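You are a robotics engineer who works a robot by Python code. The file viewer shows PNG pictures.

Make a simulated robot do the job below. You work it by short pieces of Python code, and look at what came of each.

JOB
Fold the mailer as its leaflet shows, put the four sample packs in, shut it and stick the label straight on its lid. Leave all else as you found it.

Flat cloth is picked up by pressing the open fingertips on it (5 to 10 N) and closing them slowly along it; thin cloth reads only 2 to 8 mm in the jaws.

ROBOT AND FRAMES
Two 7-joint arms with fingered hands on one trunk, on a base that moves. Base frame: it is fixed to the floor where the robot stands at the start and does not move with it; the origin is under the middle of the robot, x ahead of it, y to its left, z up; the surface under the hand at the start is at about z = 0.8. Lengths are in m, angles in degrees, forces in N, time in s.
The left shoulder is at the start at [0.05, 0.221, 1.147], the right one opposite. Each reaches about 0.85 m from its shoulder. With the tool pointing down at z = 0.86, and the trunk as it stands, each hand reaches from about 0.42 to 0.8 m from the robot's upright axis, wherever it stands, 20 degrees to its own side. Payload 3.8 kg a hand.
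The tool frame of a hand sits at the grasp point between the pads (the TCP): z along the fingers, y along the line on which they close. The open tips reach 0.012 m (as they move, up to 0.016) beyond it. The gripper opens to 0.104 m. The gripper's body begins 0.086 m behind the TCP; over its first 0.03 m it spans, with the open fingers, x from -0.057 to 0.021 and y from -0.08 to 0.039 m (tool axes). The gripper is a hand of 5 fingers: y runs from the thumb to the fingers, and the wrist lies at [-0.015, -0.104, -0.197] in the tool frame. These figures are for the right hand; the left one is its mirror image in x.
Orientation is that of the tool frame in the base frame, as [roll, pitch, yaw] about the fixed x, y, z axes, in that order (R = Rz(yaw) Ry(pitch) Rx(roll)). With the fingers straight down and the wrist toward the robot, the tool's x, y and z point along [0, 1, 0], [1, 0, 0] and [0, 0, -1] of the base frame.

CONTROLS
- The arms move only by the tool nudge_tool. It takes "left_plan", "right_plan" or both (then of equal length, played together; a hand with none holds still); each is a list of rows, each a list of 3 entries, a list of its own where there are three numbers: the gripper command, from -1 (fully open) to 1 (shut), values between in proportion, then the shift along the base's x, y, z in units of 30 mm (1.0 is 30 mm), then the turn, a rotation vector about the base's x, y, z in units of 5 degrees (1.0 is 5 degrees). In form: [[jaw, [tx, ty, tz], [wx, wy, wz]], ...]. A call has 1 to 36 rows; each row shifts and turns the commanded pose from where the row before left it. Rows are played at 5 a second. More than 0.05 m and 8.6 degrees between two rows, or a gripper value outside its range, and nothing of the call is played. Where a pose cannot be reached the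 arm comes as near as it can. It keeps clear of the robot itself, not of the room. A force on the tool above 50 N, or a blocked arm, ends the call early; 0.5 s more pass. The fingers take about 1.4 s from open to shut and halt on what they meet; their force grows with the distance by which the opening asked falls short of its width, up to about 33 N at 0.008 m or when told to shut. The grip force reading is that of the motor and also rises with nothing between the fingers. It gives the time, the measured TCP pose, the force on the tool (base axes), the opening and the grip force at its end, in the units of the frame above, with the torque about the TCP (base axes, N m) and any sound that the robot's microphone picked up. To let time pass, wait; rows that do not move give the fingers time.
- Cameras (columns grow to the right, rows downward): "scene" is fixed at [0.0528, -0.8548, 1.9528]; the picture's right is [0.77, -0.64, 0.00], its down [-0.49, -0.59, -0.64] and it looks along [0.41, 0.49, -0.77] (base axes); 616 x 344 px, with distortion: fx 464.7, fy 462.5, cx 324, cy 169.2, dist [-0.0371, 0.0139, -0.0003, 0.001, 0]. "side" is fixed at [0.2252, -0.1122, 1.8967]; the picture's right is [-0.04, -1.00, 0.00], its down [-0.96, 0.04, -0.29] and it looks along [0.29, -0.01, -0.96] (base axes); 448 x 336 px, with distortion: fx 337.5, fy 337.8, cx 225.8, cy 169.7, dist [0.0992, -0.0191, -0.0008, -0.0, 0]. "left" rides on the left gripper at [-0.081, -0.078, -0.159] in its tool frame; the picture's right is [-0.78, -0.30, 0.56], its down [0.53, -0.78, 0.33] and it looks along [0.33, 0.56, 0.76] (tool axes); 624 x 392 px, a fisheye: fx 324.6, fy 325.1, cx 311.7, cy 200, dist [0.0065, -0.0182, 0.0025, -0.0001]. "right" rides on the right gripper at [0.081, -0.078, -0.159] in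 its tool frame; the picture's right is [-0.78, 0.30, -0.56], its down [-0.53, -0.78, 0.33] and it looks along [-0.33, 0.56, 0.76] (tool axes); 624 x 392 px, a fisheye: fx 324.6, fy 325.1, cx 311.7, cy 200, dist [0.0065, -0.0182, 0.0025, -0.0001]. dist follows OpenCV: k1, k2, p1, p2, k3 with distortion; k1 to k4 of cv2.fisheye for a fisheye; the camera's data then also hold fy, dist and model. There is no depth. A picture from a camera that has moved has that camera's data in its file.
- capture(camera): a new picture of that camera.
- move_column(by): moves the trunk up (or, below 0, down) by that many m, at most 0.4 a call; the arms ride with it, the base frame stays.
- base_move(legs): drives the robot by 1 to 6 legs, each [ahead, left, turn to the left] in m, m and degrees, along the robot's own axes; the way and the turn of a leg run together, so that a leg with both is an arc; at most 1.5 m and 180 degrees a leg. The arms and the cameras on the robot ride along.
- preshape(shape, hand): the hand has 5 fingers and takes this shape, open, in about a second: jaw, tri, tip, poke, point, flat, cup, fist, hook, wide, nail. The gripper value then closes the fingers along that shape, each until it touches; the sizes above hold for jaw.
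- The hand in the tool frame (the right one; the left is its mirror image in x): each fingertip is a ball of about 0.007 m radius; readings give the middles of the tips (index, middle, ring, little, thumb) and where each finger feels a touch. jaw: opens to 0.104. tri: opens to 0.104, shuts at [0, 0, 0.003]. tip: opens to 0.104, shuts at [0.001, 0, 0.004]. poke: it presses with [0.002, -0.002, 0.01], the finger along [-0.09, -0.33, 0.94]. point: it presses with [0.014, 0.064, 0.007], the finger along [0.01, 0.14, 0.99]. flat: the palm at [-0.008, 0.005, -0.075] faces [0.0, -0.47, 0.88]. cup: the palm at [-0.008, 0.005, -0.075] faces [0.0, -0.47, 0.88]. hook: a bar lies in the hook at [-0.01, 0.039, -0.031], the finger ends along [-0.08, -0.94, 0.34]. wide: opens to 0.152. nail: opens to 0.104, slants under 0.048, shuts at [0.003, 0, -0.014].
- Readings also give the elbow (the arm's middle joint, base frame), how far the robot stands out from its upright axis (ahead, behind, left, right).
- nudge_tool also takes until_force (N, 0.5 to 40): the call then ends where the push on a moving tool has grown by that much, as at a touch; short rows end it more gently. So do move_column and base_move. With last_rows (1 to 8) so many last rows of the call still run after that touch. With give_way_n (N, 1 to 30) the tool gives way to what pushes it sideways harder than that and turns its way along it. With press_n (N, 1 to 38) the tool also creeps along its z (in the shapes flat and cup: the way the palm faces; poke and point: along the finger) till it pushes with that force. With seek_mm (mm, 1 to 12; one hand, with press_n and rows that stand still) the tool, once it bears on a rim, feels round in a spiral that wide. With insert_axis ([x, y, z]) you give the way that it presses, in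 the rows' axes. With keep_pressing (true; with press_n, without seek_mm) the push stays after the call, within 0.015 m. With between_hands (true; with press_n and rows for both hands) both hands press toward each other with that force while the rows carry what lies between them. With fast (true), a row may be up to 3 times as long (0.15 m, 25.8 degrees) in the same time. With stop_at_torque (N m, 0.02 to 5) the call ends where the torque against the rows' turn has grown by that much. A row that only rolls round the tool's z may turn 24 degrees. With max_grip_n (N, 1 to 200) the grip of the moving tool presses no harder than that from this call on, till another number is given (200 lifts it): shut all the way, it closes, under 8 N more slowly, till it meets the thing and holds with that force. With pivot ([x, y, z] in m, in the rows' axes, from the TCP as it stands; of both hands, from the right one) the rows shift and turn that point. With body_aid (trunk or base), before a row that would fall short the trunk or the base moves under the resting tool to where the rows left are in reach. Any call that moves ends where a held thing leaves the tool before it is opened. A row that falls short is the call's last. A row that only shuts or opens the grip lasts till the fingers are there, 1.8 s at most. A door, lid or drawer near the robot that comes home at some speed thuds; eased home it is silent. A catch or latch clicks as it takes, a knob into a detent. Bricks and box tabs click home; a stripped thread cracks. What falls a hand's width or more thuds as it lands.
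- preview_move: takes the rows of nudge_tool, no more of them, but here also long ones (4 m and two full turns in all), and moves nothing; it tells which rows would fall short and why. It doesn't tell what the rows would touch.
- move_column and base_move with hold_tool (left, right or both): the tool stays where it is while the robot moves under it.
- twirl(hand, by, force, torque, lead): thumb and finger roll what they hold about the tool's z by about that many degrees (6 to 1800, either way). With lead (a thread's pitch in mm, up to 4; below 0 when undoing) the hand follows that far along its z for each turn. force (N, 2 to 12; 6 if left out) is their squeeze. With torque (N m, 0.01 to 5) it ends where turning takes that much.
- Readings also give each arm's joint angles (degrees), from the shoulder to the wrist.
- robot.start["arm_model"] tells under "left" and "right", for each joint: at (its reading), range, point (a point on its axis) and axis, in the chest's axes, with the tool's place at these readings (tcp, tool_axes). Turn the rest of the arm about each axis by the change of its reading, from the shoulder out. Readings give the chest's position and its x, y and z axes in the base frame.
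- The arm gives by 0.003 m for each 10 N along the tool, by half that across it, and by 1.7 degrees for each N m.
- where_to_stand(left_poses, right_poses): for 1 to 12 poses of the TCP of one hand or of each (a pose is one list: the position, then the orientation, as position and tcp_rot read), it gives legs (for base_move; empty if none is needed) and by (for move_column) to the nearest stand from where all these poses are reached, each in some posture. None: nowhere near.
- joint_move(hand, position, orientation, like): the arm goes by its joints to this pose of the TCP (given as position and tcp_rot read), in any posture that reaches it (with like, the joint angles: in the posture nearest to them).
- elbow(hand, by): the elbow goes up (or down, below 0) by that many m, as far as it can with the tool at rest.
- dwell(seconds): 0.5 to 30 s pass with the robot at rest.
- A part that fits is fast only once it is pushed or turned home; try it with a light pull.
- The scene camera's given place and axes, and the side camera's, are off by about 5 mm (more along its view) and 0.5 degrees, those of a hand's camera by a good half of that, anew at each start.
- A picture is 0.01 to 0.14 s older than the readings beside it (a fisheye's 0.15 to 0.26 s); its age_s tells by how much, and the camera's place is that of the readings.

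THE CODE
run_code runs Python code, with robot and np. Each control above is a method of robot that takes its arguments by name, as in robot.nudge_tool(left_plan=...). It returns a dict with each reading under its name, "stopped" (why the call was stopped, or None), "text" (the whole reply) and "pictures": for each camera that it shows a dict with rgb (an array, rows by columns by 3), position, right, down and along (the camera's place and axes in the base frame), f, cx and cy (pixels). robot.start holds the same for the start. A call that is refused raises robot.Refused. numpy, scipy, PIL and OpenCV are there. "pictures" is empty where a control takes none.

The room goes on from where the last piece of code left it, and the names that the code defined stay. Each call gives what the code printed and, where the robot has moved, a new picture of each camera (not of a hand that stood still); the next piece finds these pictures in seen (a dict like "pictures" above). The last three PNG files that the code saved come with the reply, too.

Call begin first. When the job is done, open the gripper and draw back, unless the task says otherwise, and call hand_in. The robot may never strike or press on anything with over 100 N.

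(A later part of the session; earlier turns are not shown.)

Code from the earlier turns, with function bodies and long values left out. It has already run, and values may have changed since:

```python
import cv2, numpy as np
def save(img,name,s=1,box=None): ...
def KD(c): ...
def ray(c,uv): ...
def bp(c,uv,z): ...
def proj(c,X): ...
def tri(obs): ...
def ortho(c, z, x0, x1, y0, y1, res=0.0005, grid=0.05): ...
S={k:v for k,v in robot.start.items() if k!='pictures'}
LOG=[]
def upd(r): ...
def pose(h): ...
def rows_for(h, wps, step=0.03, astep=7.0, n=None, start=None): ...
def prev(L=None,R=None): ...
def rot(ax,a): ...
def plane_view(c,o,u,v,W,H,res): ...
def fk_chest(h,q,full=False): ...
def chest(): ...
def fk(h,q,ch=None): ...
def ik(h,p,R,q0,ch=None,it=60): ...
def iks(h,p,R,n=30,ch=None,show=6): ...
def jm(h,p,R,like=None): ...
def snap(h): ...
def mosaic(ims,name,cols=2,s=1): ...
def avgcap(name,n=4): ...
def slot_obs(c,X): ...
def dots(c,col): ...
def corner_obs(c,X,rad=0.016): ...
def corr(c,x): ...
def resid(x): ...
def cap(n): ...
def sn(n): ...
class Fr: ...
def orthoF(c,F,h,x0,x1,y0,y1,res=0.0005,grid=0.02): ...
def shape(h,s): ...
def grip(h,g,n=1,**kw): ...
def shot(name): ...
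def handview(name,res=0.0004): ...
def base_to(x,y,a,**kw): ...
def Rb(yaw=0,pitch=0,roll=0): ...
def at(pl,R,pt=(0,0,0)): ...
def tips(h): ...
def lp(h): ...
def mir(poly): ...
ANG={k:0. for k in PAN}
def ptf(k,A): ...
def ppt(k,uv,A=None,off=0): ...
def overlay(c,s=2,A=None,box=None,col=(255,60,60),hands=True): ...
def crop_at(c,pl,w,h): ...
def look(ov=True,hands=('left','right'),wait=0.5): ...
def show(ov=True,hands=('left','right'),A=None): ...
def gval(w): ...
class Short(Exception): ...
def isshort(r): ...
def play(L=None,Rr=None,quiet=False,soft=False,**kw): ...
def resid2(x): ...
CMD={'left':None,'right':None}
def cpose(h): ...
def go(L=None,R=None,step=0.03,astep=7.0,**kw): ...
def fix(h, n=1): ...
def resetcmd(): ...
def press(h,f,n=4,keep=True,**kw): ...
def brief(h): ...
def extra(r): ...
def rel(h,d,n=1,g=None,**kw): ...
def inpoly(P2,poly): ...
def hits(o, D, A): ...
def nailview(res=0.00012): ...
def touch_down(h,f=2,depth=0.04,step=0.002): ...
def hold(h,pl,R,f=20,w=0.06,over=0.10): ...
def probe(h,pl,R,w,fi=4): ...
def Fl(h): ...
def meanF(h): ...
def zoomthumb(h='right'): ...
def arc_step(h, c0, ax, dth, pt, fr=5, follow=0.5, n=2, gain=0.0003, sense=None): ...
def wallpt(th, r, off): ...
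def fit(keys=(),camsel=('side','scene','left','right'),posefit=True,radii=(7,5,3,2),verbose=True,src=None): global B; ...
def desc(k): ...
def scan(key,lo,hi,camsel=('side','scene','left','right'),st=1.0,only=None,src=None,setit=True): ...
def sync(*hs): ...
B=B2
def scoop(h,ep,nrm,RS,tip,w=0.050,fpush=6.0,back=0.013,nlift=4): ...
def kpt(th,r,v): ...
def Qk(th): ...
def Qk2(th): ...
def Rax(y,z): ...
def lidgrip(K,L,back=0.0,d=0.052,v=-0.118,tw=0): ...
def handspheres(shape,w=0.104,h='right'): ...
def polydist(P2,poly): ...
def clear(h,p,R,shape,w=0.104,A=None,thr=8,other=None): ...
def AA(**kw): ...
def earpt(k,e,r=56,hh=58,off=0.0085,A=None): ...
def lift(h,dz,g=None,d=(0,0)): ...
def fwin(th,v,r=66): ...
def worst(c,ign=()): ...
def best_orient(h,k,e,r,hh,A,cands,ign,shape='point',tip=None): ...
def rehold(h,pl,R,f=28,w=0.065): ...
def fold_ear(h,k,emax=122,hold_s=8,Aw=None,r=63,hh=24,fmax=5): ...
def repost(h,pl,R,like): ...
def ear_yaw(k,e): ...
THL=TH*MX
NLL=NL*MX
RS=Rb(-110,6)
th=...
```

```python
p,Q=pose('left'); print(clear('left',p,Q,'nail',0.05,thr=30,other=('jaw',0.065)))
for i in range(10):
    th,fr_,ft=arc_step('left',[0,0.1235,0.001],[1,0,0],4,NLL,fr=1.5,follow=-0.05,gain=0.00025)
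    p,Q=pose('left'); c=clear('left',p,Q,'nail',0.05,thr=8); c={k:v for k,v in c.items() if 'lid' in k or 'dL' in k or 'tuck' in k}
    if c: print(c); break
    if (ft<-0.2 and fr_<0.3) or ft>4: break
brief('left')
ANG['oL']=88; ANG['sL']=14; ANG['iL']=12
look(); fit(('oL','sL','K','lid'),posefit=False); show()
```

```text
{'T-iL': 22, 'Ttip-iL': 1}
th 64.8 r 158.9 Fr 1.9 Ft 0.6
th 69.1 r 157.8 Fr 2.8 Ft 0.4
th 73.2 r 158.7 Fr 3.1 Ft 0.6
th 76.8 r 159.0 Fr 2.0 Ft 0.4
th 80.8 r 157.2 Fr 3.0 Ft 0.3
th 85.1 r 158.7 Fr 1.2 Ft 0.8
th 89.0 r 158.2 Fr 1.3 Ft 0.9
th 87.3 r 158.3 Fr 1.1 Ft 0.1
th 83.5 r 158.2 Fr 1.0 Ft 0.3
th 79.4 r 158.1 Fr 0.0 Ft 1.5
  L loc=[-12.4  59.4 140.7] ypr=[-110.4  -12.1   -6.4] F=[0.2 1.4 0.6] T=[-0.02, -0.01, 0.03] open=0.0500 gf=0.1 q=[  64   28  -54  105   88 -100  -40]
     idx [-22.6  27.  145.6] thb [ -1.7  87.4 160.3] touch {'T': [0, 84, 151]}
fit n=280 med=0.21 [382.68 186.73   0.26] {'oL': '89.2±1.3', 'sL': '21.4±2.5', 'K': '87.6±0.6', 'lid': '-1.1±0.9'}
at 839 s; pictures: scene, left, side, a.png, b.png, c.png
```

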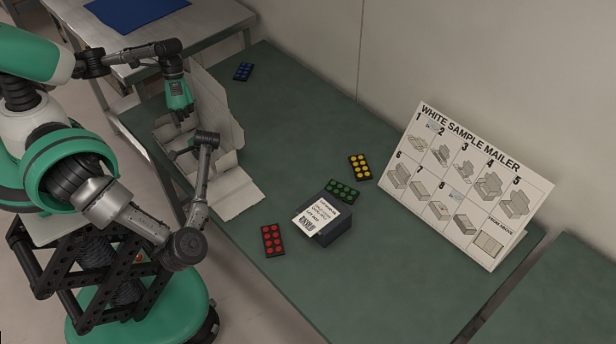

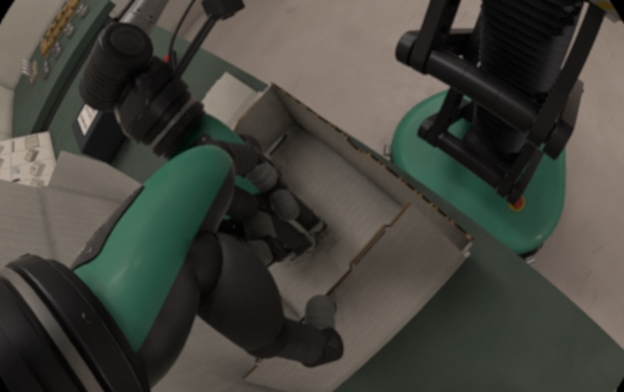

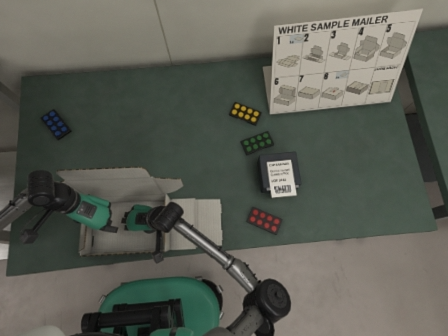

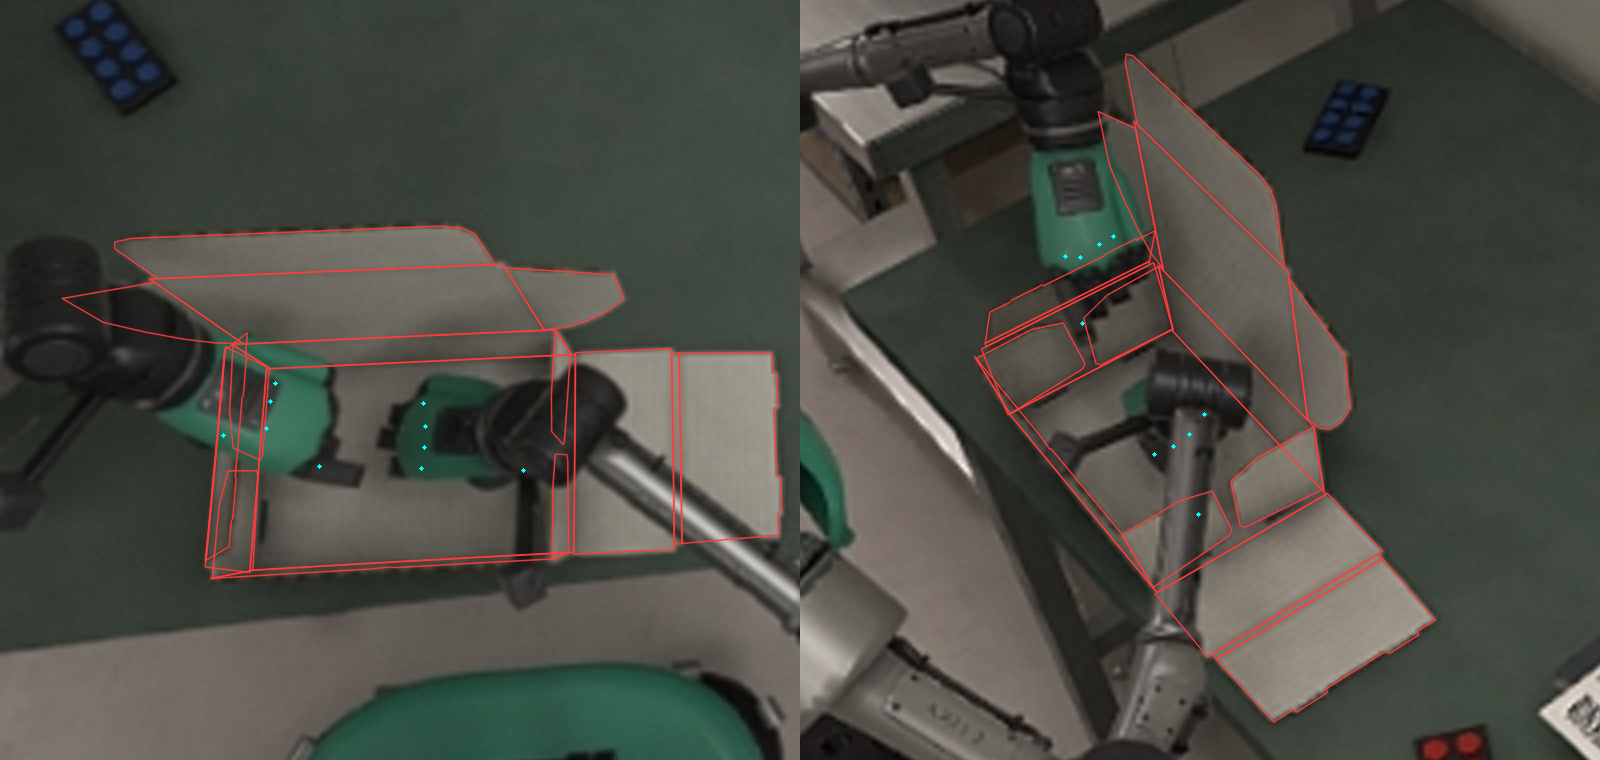

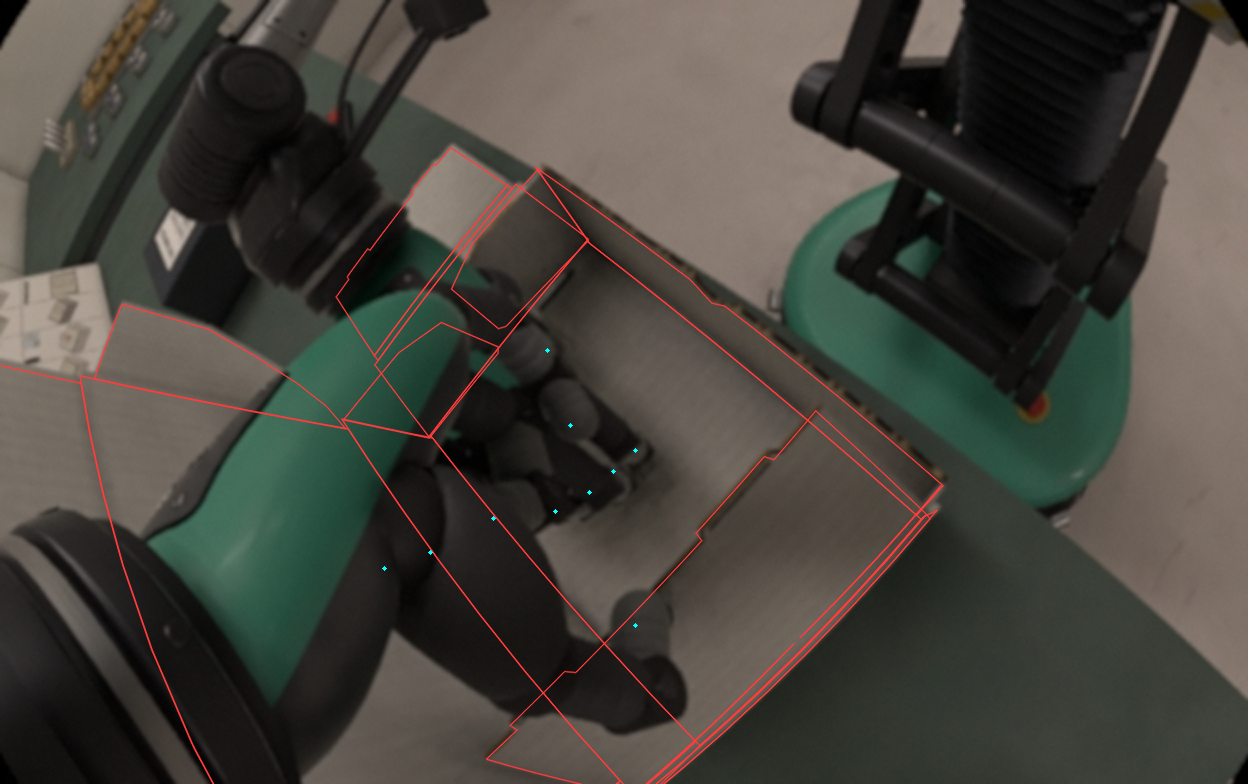

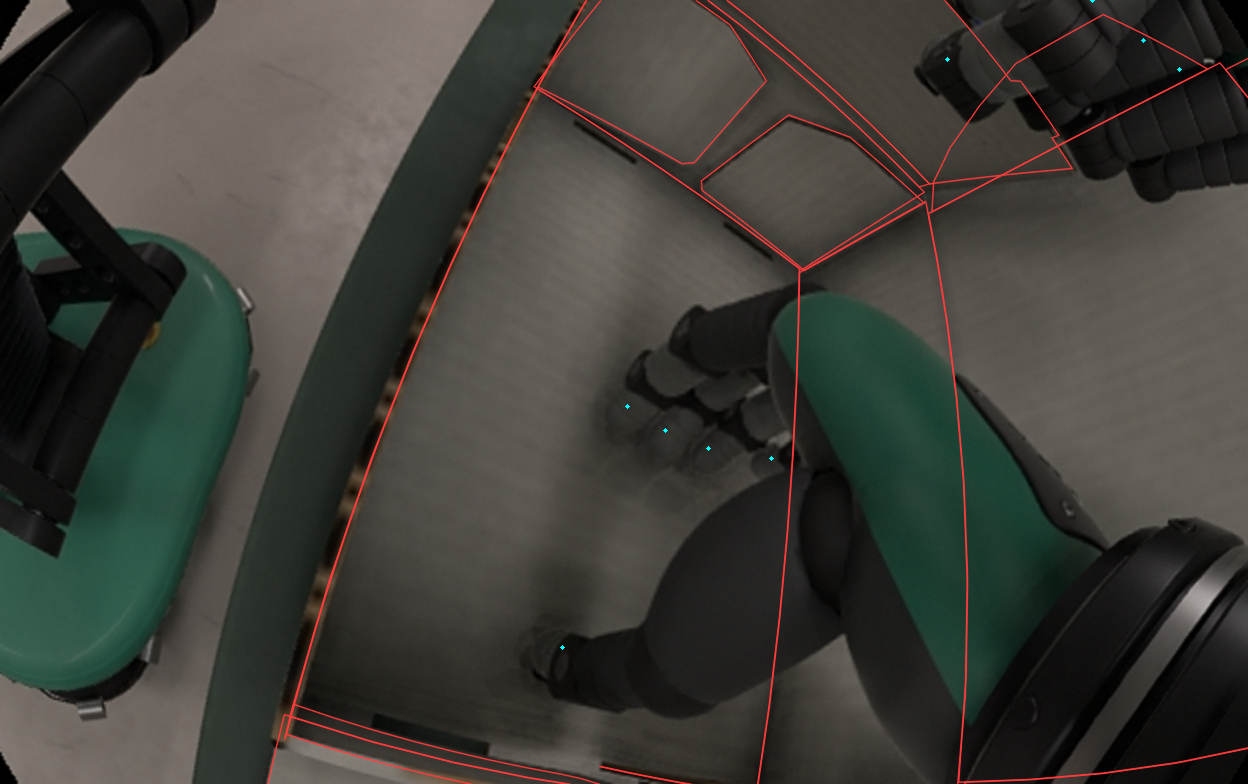

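```python
upd(robot.dwell(seconds=6)); CMD['left']=None
def side_release(h,pt,th_end=66,r_end=0.161):
    sg=1 if h=='left' else -1; K=h[0].upper()
    p,Q=pose(h); x=B.l(p+Q.apply(pt)); th0=np.degrees(np.arctan2(x[2]-0.001,sg*x[1]-0.1235)); r0=np.hypot(x[2]-0.001,sg*x[1]-0.1235)
    W=[]
    for t in np.linspace(0,1,8)[1:]:
        a=np.radians(th0+(th_end-th0)*t); r=r0+(r_end-r0)*t
        W.append((at([x[0],sg*(0.1235+r*np.cos(a)),0.001+r*np.sin(a)],Q,pt),Q,None,2))
    go(**{K:W},quiet=True); brief(h)
    rel(h,[0,sg*0.012,-0.004],2,quiet=True); rel(h,[0,sg*0.01,0.05],3,quiet=True); sync(h)
side_release('left',NLL)
Q=Rb(-90,10); go(L=[(at([-0.012,0.27,0.205],Q),Q,None)],quiet=True); sync('left')
shape('left','jaw'); grip('left',gval(0.055),3)
ANG['oL']=62; ANG['sL']=5; ANG['iL']=4
look(); scan('oL',40,90); scan('sL',-5,30); fit(('oL','sL','K','lid')); show()
```

```text
L loc=[-12.4 167.  133.6] ypr=[-110.4  -12.1   -6.4] F=[-0.1  0.2 -0.8] T=[0.03, 0.01, -0.01] open=0.0499 gf=0.1 q=[  58   44  -47  110   93 -102  -51]
     idx [-22.6 134.6 138.5] thb [ -0.5 194.4 152.6] touch {}
left jaw 0.0958 [[-0.0064, 0.0575, 0.0031], [0.011, 0.0527, 0.0041], [0.0283, 0.0504, 0.0016], [0.0437, 0.0457, -0.0142], [-0.0012, -0.0593, 0.0022]]
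  L loc=[ -9.7 269.7 206.2] ypr=[-89.9  10.   -0.2] F=[-0.1  0.4  0.3] T=[0.01, 0.01, 0.04] open=0.0553 gf=0.1 q=[ 44  76 -27 110 125 -82 -63]
     idx [-15.  234.6 208.4] thb [ -9.3 303.9 197. ] touch {}
scan oL [(68.0, 25.0), (55.0, 12.2), (50.0, 11.6)]
scan sL [(5.0, 19.2)]
fit n=399 med=0.21 [382.42 186.5    0.28] {'oL': '67.9±0.7', 'sL': '5.0±1.3', 'K': '87.8±0.4', 'lid': '-1.5±0.5'}
at 856 s; pictures: scene, left, side, a.png, b.png, c.png
```

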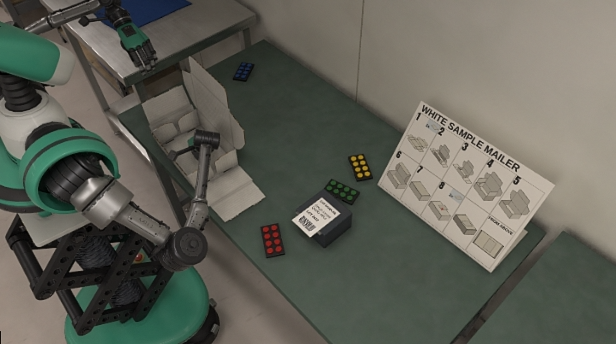

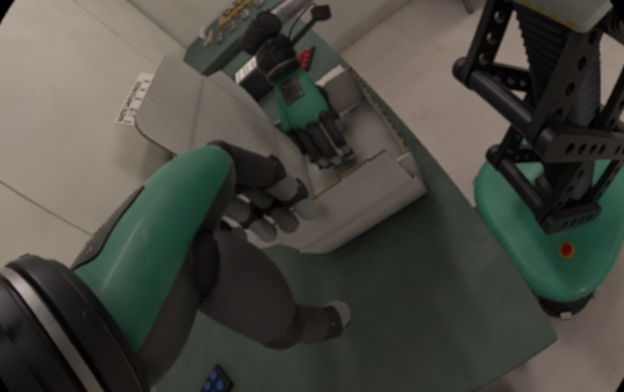

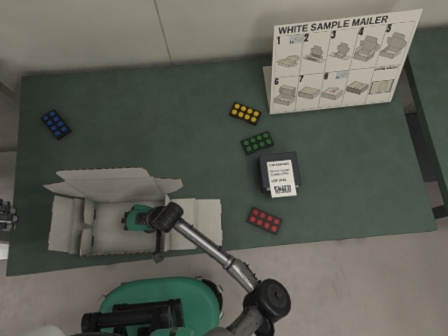

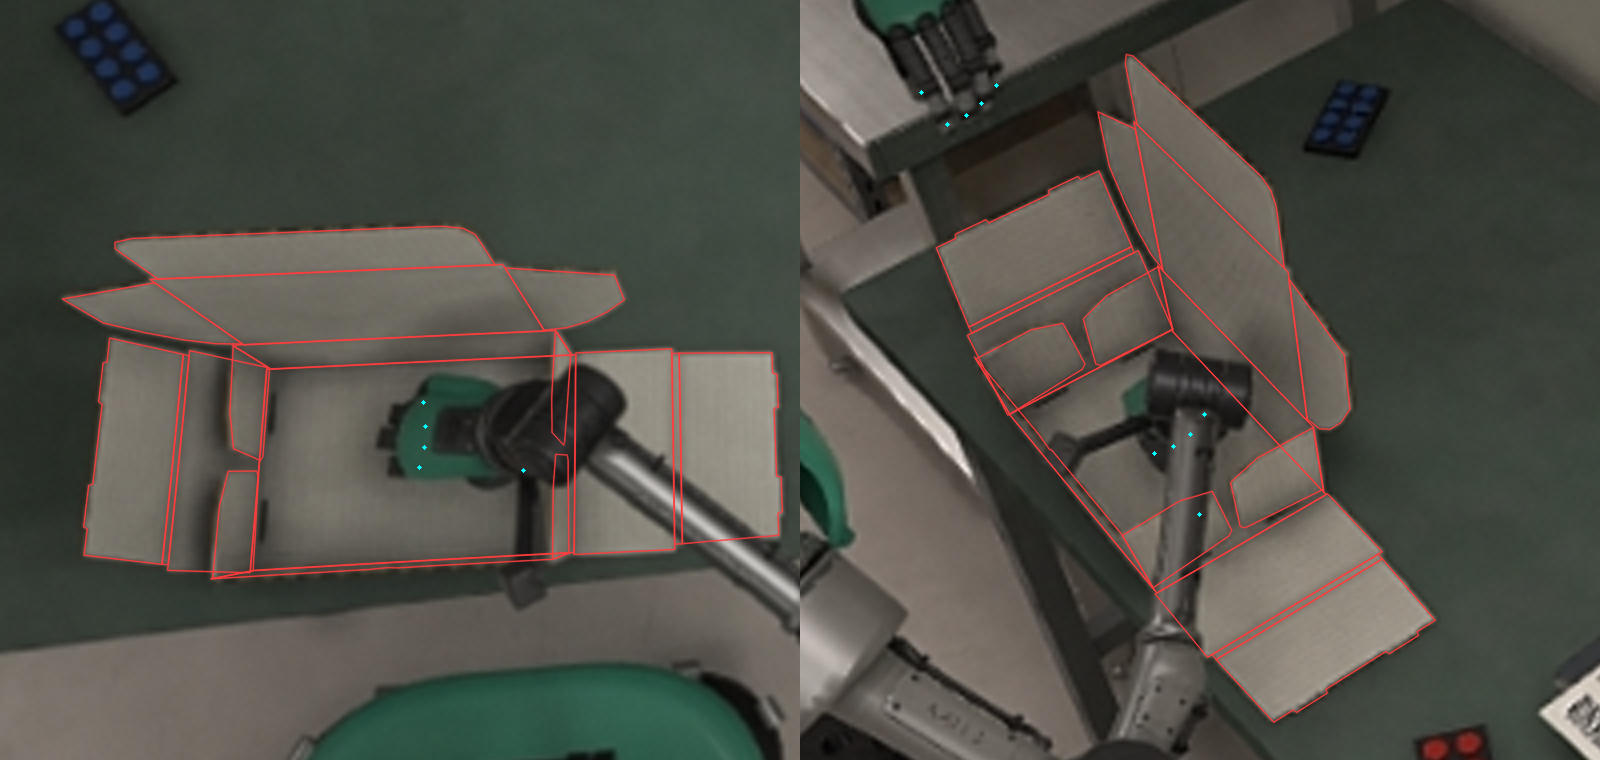

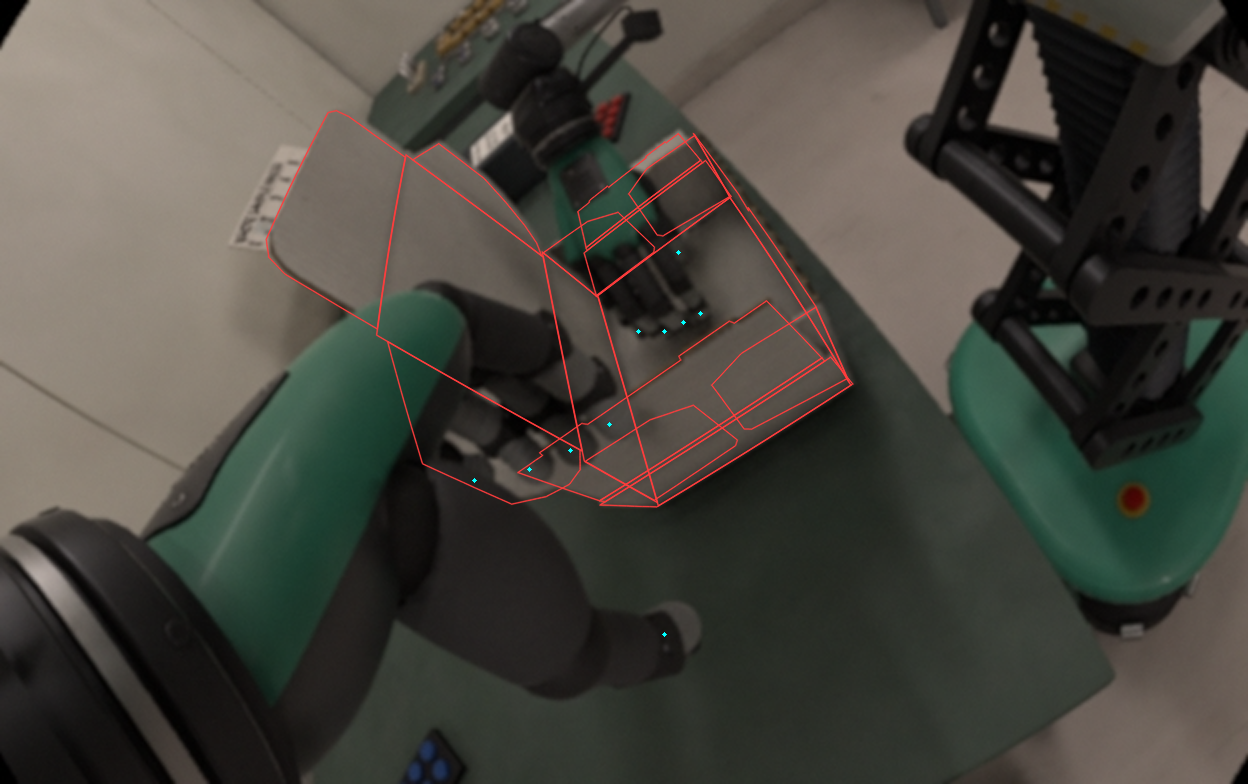

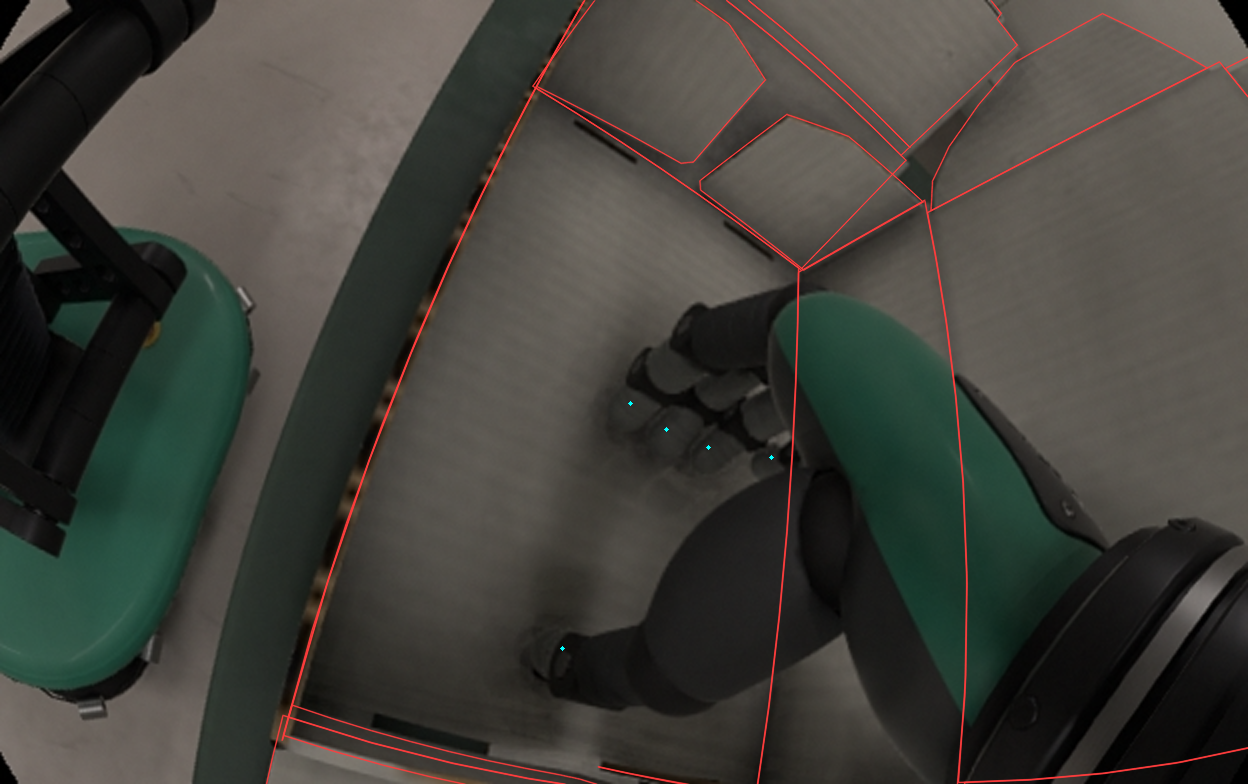

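```python
def rollpose(h,o,s,pitch,w,r=50,u=-0.012,off=0.0085):
    sd='L' if h=='left' else 'R'; sg=1 if h=='left' else -1
    A=AA(**{'o'+sd:o,'s'+sd:s/2,'i'+sd:s/2}); pl=ppt('i'+sd,[u*1000,sg*(208+r)],A,-off); Q=Rb(-90*sg,pitch)
    return at(pl,Q,[0,0.007+w/2,0.004]),Q,A
PATH=[(68,9,22,.055),(78,12,22,.055),(88,20,20,.055),(90,35,18,.055),(90,50,16,.055),(90,65,13,.055),(90,80,10,.055),(90,95,6,.055),(90,110,2,.053),(90,125,0,.047),(90,140,0,.038),(90,155,0,.027),(90,168,0,.017),(90,180,0,.008)]
q=S['left_joint angles']
for o,s,pt_,w in PATH:
    p,Q,A=rollpose('left',o,s,pt_,w); q,er=ik('left',p,Q,q)
    print(o,s,np.round(B.l(p)*1000),np.round(q),round(er,4),clear('left',p,Q,'jaw',w,A=A,thr=7,other=('jaw',0.065)), {k:v for k,v in clear('right',*pose('right'),'jaw',0.065,A=A,thr=20).items() if 'iL' in k})
```

```text
68 9 [-12. 208. 117.] [ 31.  70. -32. 110. 126. -66. -75.] 0.0 {'i-iL': -4, 'itip-iL': -4, 'm-iL': -8, 'mtip-iL': -8, 'r-iL': -5, 'rtip-iL': -5, 'l-iL': 4, 'ltip-iL': 3} {}
78 12 [-12. 182. 125.] [ 33.  68. -33. 113. 123. -65. -70.] 0.0 {'i-iL': 0, 'itip-iL': 0, 'm-iL': -4, 'mtip-iL': -4, 'r-iL': 0, 'rtip-iL': 0} {}
88 20 [-12. 152. 128.] [ 38.  64. -37. 115. 117. -64. -62.] 0.0 {'i-iL': 5, 'itip-iL': 0, 'm-iL': 2, 'mtip-iL': 1, 'r-iL': 6, 'rtip-iL': 3} {}
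90 35 [-12. 134. 124.] [ 40.  61. -39. 116. 112. -64. -57.] 0.0 {'itip-iL': 1, 'mtip-iL': 1, 'rtip-iL': 4} {}
90 50 [-12. 122. 118.] [ 42.  59. -42. 117. 107. -64. -54.] 0.0 {'itip-iL': 1, 'mtip-iL': 1, 'rtip-iL': 4} {}
90 65 [-12. 113. 110.] [ 44.  57. -45. 117. 102. -64. -50.] 0.0 {'itip-iL': 1, 'mtip-iL': 1, 'rtip-iL': 4} {}
90 80 [-12. 107.  99.] [ 46.  55. -47. 117.  98. -65. -47.] 0.0 {'itip-iL': 1, 'mtip-iL': 1, 'rtip-iL': 4} {}
90 95 [-12. 103.  88.] [ 48.  53. -50. 117.  93. -67. -43.] 0.0 {'Ttip-oL': 6, 'Ttip-sL': 6, 'itip-iL': 1, 'mtip-iL': 1, 'rtip-iL': 4} {}
90 110 [-12. 102.  77.] [ 50.  51. -52. 117.  89. -69. -41.] 0.0 {'Ttip-oL': 4, 'Ttip-sL': 6, 'itip-iL': 1, 'mtip-iL': 1, 'rtip-iL': 4} {}
90 125 [-12. 103.  65.] [ 50.  51. -54. 116.  86. -69. -40.] 0.0002 {'Ttip-eFL': 7, 'Ttip-oL': 2, 'itip-iL': 1, 'mtip-iL': 1, 'rtip-iL': 4} {}
90 140 [-12. 105.  53.] [ 49.  51. -55. 115.  86. -68. -41.] 0.0 {'Ttip-eFL': 4, 'Ttip-oL': 0, 'itip-iL': 0, 'mtip-iL': 0, 'rtip-iL': 3} {}
90 155 [-12. 109.  43.] [ 48.  51. -55. 115.  86. -67. -43.] 0.0002 {'Ttip-eFL': 3, 'T-oL': 6, 'Ttip-oL': -2, 'itip-iL': 1, 'mtip-iL': 1, 'rtip-iL': 2} {}
90 168 [-12. 114.  37.] [ 47.  52. -55. 114.  86. -67. -44.] 0.0001 {'Ttip-eFL': 3, 'T-oL': 6, 'Ttip-oL': -2, 'itip-iL': 0, 'mtip-iL': 1, 'rtip-iL': 1, 'ltip-iL': 5} {}
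90 180 [-12. 120.  33.] [ 46.  53. -55. 114.  86. -66. -45.] 0.0001 {'itip-eFL': 2, 'mtip-eFL': 3, 'Ttip-eFL': 4, 'mtip-eKL': 3, 'rtip-eKL': 2, 'l-eKL': 6, 'ltip-eKL': 2, 'itip-oL': 7, 'mtip-oL': 7, 'rtip-oL': 6, 'ltip-oL': 7, 'Ttip-oL': -1, 'i-iL': 7, 'itip-iL': 1, 'mtip-iL': 1, 'rtip-iL': 0, 'l-iL': 4, 'ltip-iL': 1, 'Ttip-iL': 5} {}
at 856 s; pictures: none, as the robot has not moved
```

```python
def roll_steps(h,path,fmax=9):
    K=h[0].upper()
    for o,s,pt_,w,*x in path:
        p,Q,A=rollpose(h,o,s,pt_,w,off=x[0] if x else 0.0085)
        r=go(**{K:[(p,Q,gval(w),3)]},quiet=True); F=Fl(h); tc=LOG[-1].get(h+'_touch') or [None]*5
        print(o,s,np.round(F,1),''.join(n for n,t in zip('imrlT',tc) if t is not None),S[h+'_opening'],[l for l in r['text'].split('\n') if 'sound' in l.lower() or 'click' in l.lower()])
        if np.linalg.norm(F)>fmax or r['stopped']: return False
    return True
p,Q,A=rollpose('left',68,9,22,.055,off=0.035)
go(L=[(p+[0,0.01,0.05],Q,None),(p,Q,None)],quiet=True); sync('left')
P1=[(68,9,22,.055,0.018),(78,12,22,.055,0.013)]+PATH[2:9]
ok=roll_steps('left',P1)
ANG.update(oL=90,sL=55,iL=55); brief('left')
look(); fit(('sL','K','lid'),posefit=False); scan('F',75,95); show()
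```

```text
68 9 [-0.6  0.2 -0.5]  0.0553 []
78 12 [-0.6  0.3  0.6]  0.055 []
88 20 [ 0.5  0.9 -0.5] m 0.055 []
90 35 [-1.   1.3 -0.1] im 0.0544 []
90 50 [-0.8  1.6  1.8] i 0.0546 []
90 65 [-1.1  2.   1.3] i 0.0552 []
90 80 [-0.2  1.2  2.2] i 0.0565 []
90 95 [-0.1  0.5  2.8] m 0.0551 []
90 110 [0.2 0.4 2.2] m 0.0533 []
  L loc=[-12.6 105.2  76.6] ypr=[-90.1   2.1   0. ] F=[0.2 0.4 2.2] T=[-0.1, -0.02, -0.01] open=0.0533 gf=0.0 q=[ 49  52 -52 117  89 -69 -41]
     idx [-18.7  71.6  74. ] thb [-12.2 140.3  72.2] touch {'m': [-3, 73, 67]}
fit n=322 med=0.23 [382.43 186.49   0.28] {'sL': '53.4±1.0', 'K': '88.3±0.4', 'lid': '-2.1±0.5'}
scan F [(84.0, 29.2), (78.0, 21.1)]
at 868 s; pictures: scene, left, side, a.png, b.png, c.png
```

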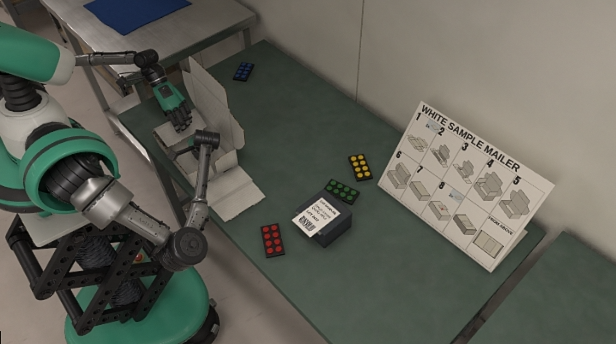

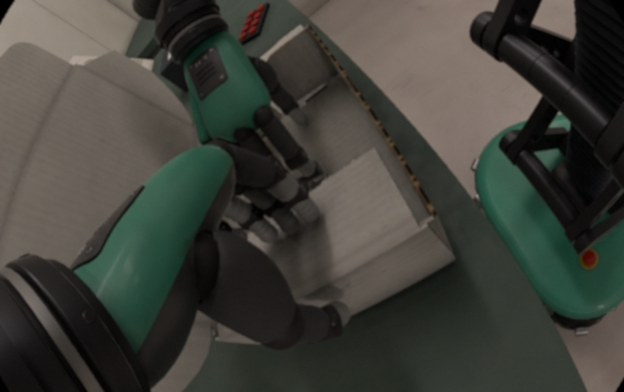

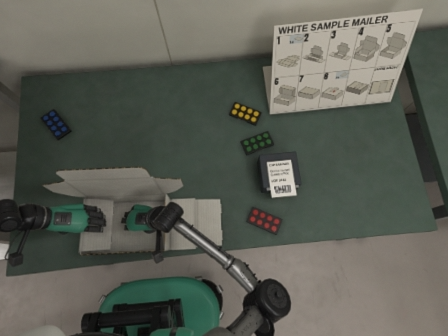

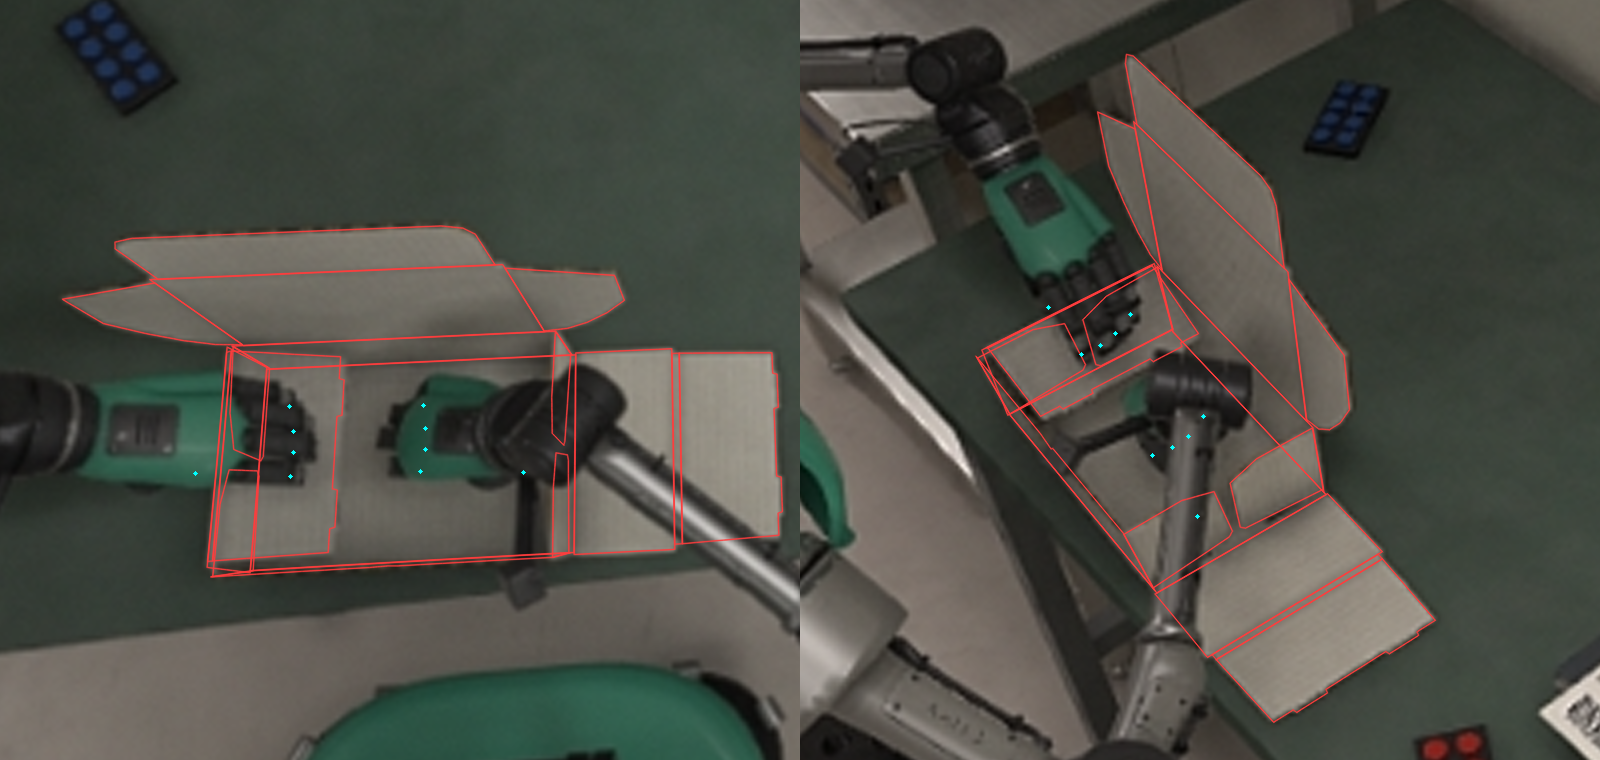

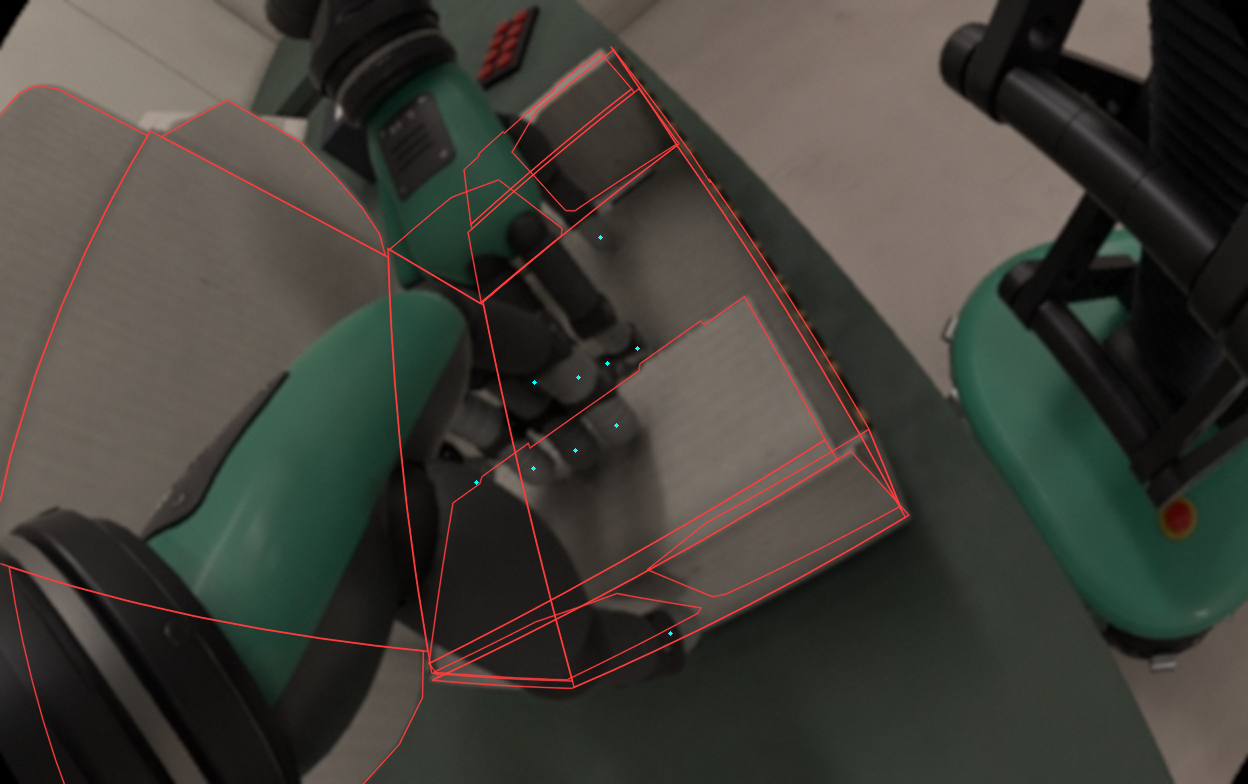

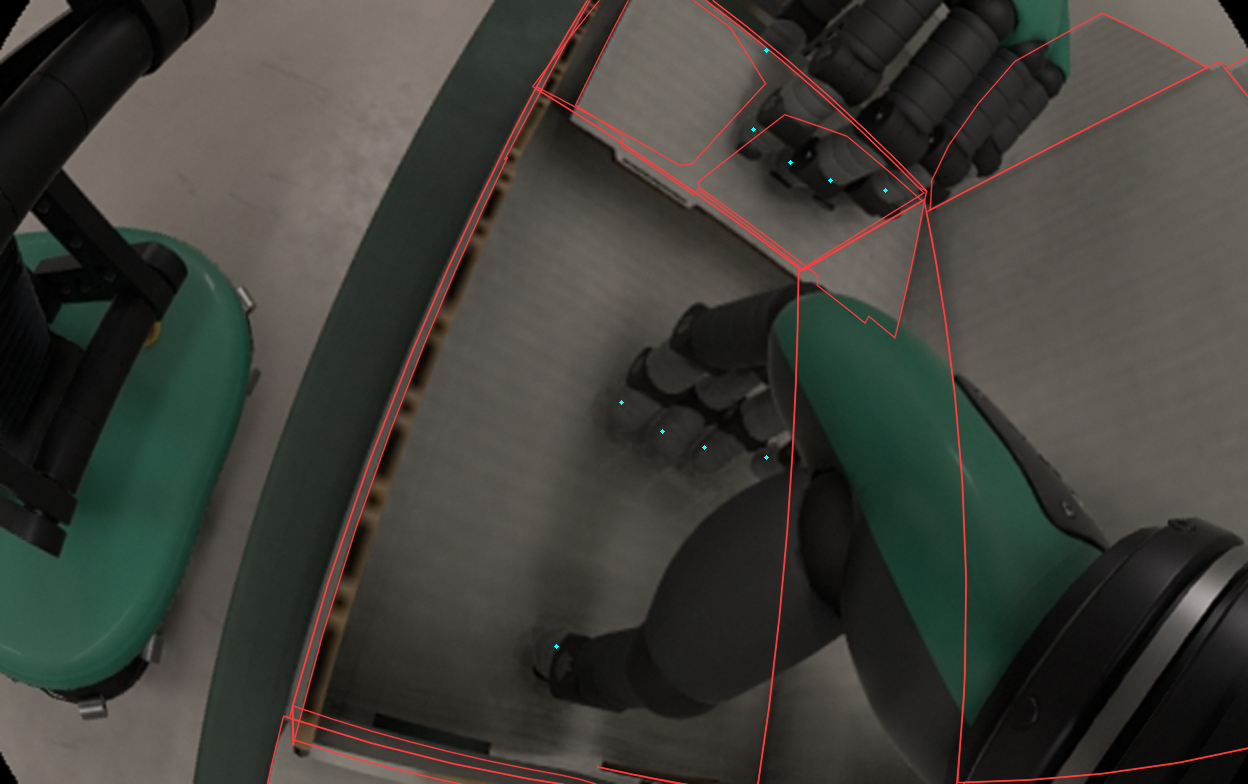

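```python
ok=roll_steps('left',PATH[9:12])
ANG.update(oL=89,sL=78,iL=77,F=87); brief('left')
look(); fit(('sL','oL','K','lid'),posefit=False); show(ov=False)
print(LOG[-3]['text'])
```

```text
90 125 [-0.6 -0.2  2.4] m 0.0485 []
90 140 [ 0.3 -1.2  2.9] imrT 0.0392 []
90 155 [-0.4  4.9  5.5] iT 0.028 []
  L loc=[-12.3 113.8  44.7] ypr=[-90.1   0.1   0.1] F=[-0.4  4.9  5.5] T=[0.05, -0.01, -0.05] open=0.0280 gf=9.5 q=[ 47  52 -53 115  86 -68 -43]
     idx [-18.9  95.9  41.5] thb [-13.5 130.7  42.8] touch {'i': [-19, 100, 39], 'T': [-13, 124, 43]}
fit n=330 med=0.21 [382.42 186.49   0.28] {'sL': '78.0±19.6', 'oL': '90.3±0.6', 'K': '88.2±0.4', 'lid': '-2.1±0.5'}
clock: 870.1
left_position: [0.3698, 0.2933, 0.8554]
left_tcp_rot: [179.7, -0.1, 0.2]
left_contact_force: [0.3, -1.2, 2.9]
left_torque: [-0.03, -0.03, 0.0]
left_opening: 0.0392
left_gripper_force: 5.0
left_shape: jaw
left_fingertips: [[-0.0058, 0.0257, 0.0038], [0.0109, 0.0281, 0.0023], [0.027, 0.0239, -0.0002], [0.0432, 0.0268, -0.0119], [0.0001, -0.0248, 0.002]]
left_touch: [[-0.0065, 0.0224, 0.0067], [0.0134, 0.0241, 0.0099], [0.0269, 0.0204, 0.0056], -, [-0.0006, -0.0171, 0.0018]]
left_joint angles: [47.5, 51.3, -53.3, 116.0, 86.0, -68.5, -41.8]
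left_elbow: [0.1599, 0.6402, 1.021]
right_position: [0.3714, 0.1411, 0.8144]
right_tcp_rot: [179.7, 0.6, 172.2]
right_contact_force: [-0.8, -2.3, 28.2]
right_still pressing with: 28
right_torque: [0.01, 0.03, 0.06]
right_opening: 0.0651
right_gripper_force: 0.0
right_shape: jaw
right_fingertips: [[0.0061, 0.0399, 0.0044], [-0.0114, 0.0395, 0.0042], [-0.0268, 0.0411, 0.0009], [-0.0432, 0.042, -0.0131], [-0.0004, -0.0403, 0.0034]]
right_touch: [[0.0102, 0.0427, 0.0124], [-0.008, 0.04, 0.0119], -, -, [0.0043, -0.0459, 0.0106]]
right_joint angles: [30.7, 44.1, -42.1, 117.8, 67.9, -68.6, -32.4]
right_elbow: [0.1542, -0.2086, 0.9701]
left joints allow a turn about the tool's z of: [160.0, -120.0]
trunk travel left (down, up): [-0.24, 0.216]
robot x, y, heading: [-0.0146, 0.1996, 1.9]
stands out: [0.457, 0.383, 0.511, 0.488]
chest position: [-0.0119, 0.1982, 1.1678]
chest axes: [[0.9921, 0.0331, -0.1214], [-0.0333, 0.9994, -0.0001], [0.1213, 0.0041, 0.9926]]
at 872 s; pictures: scene, left, side, a.png, b.png, c.png
```

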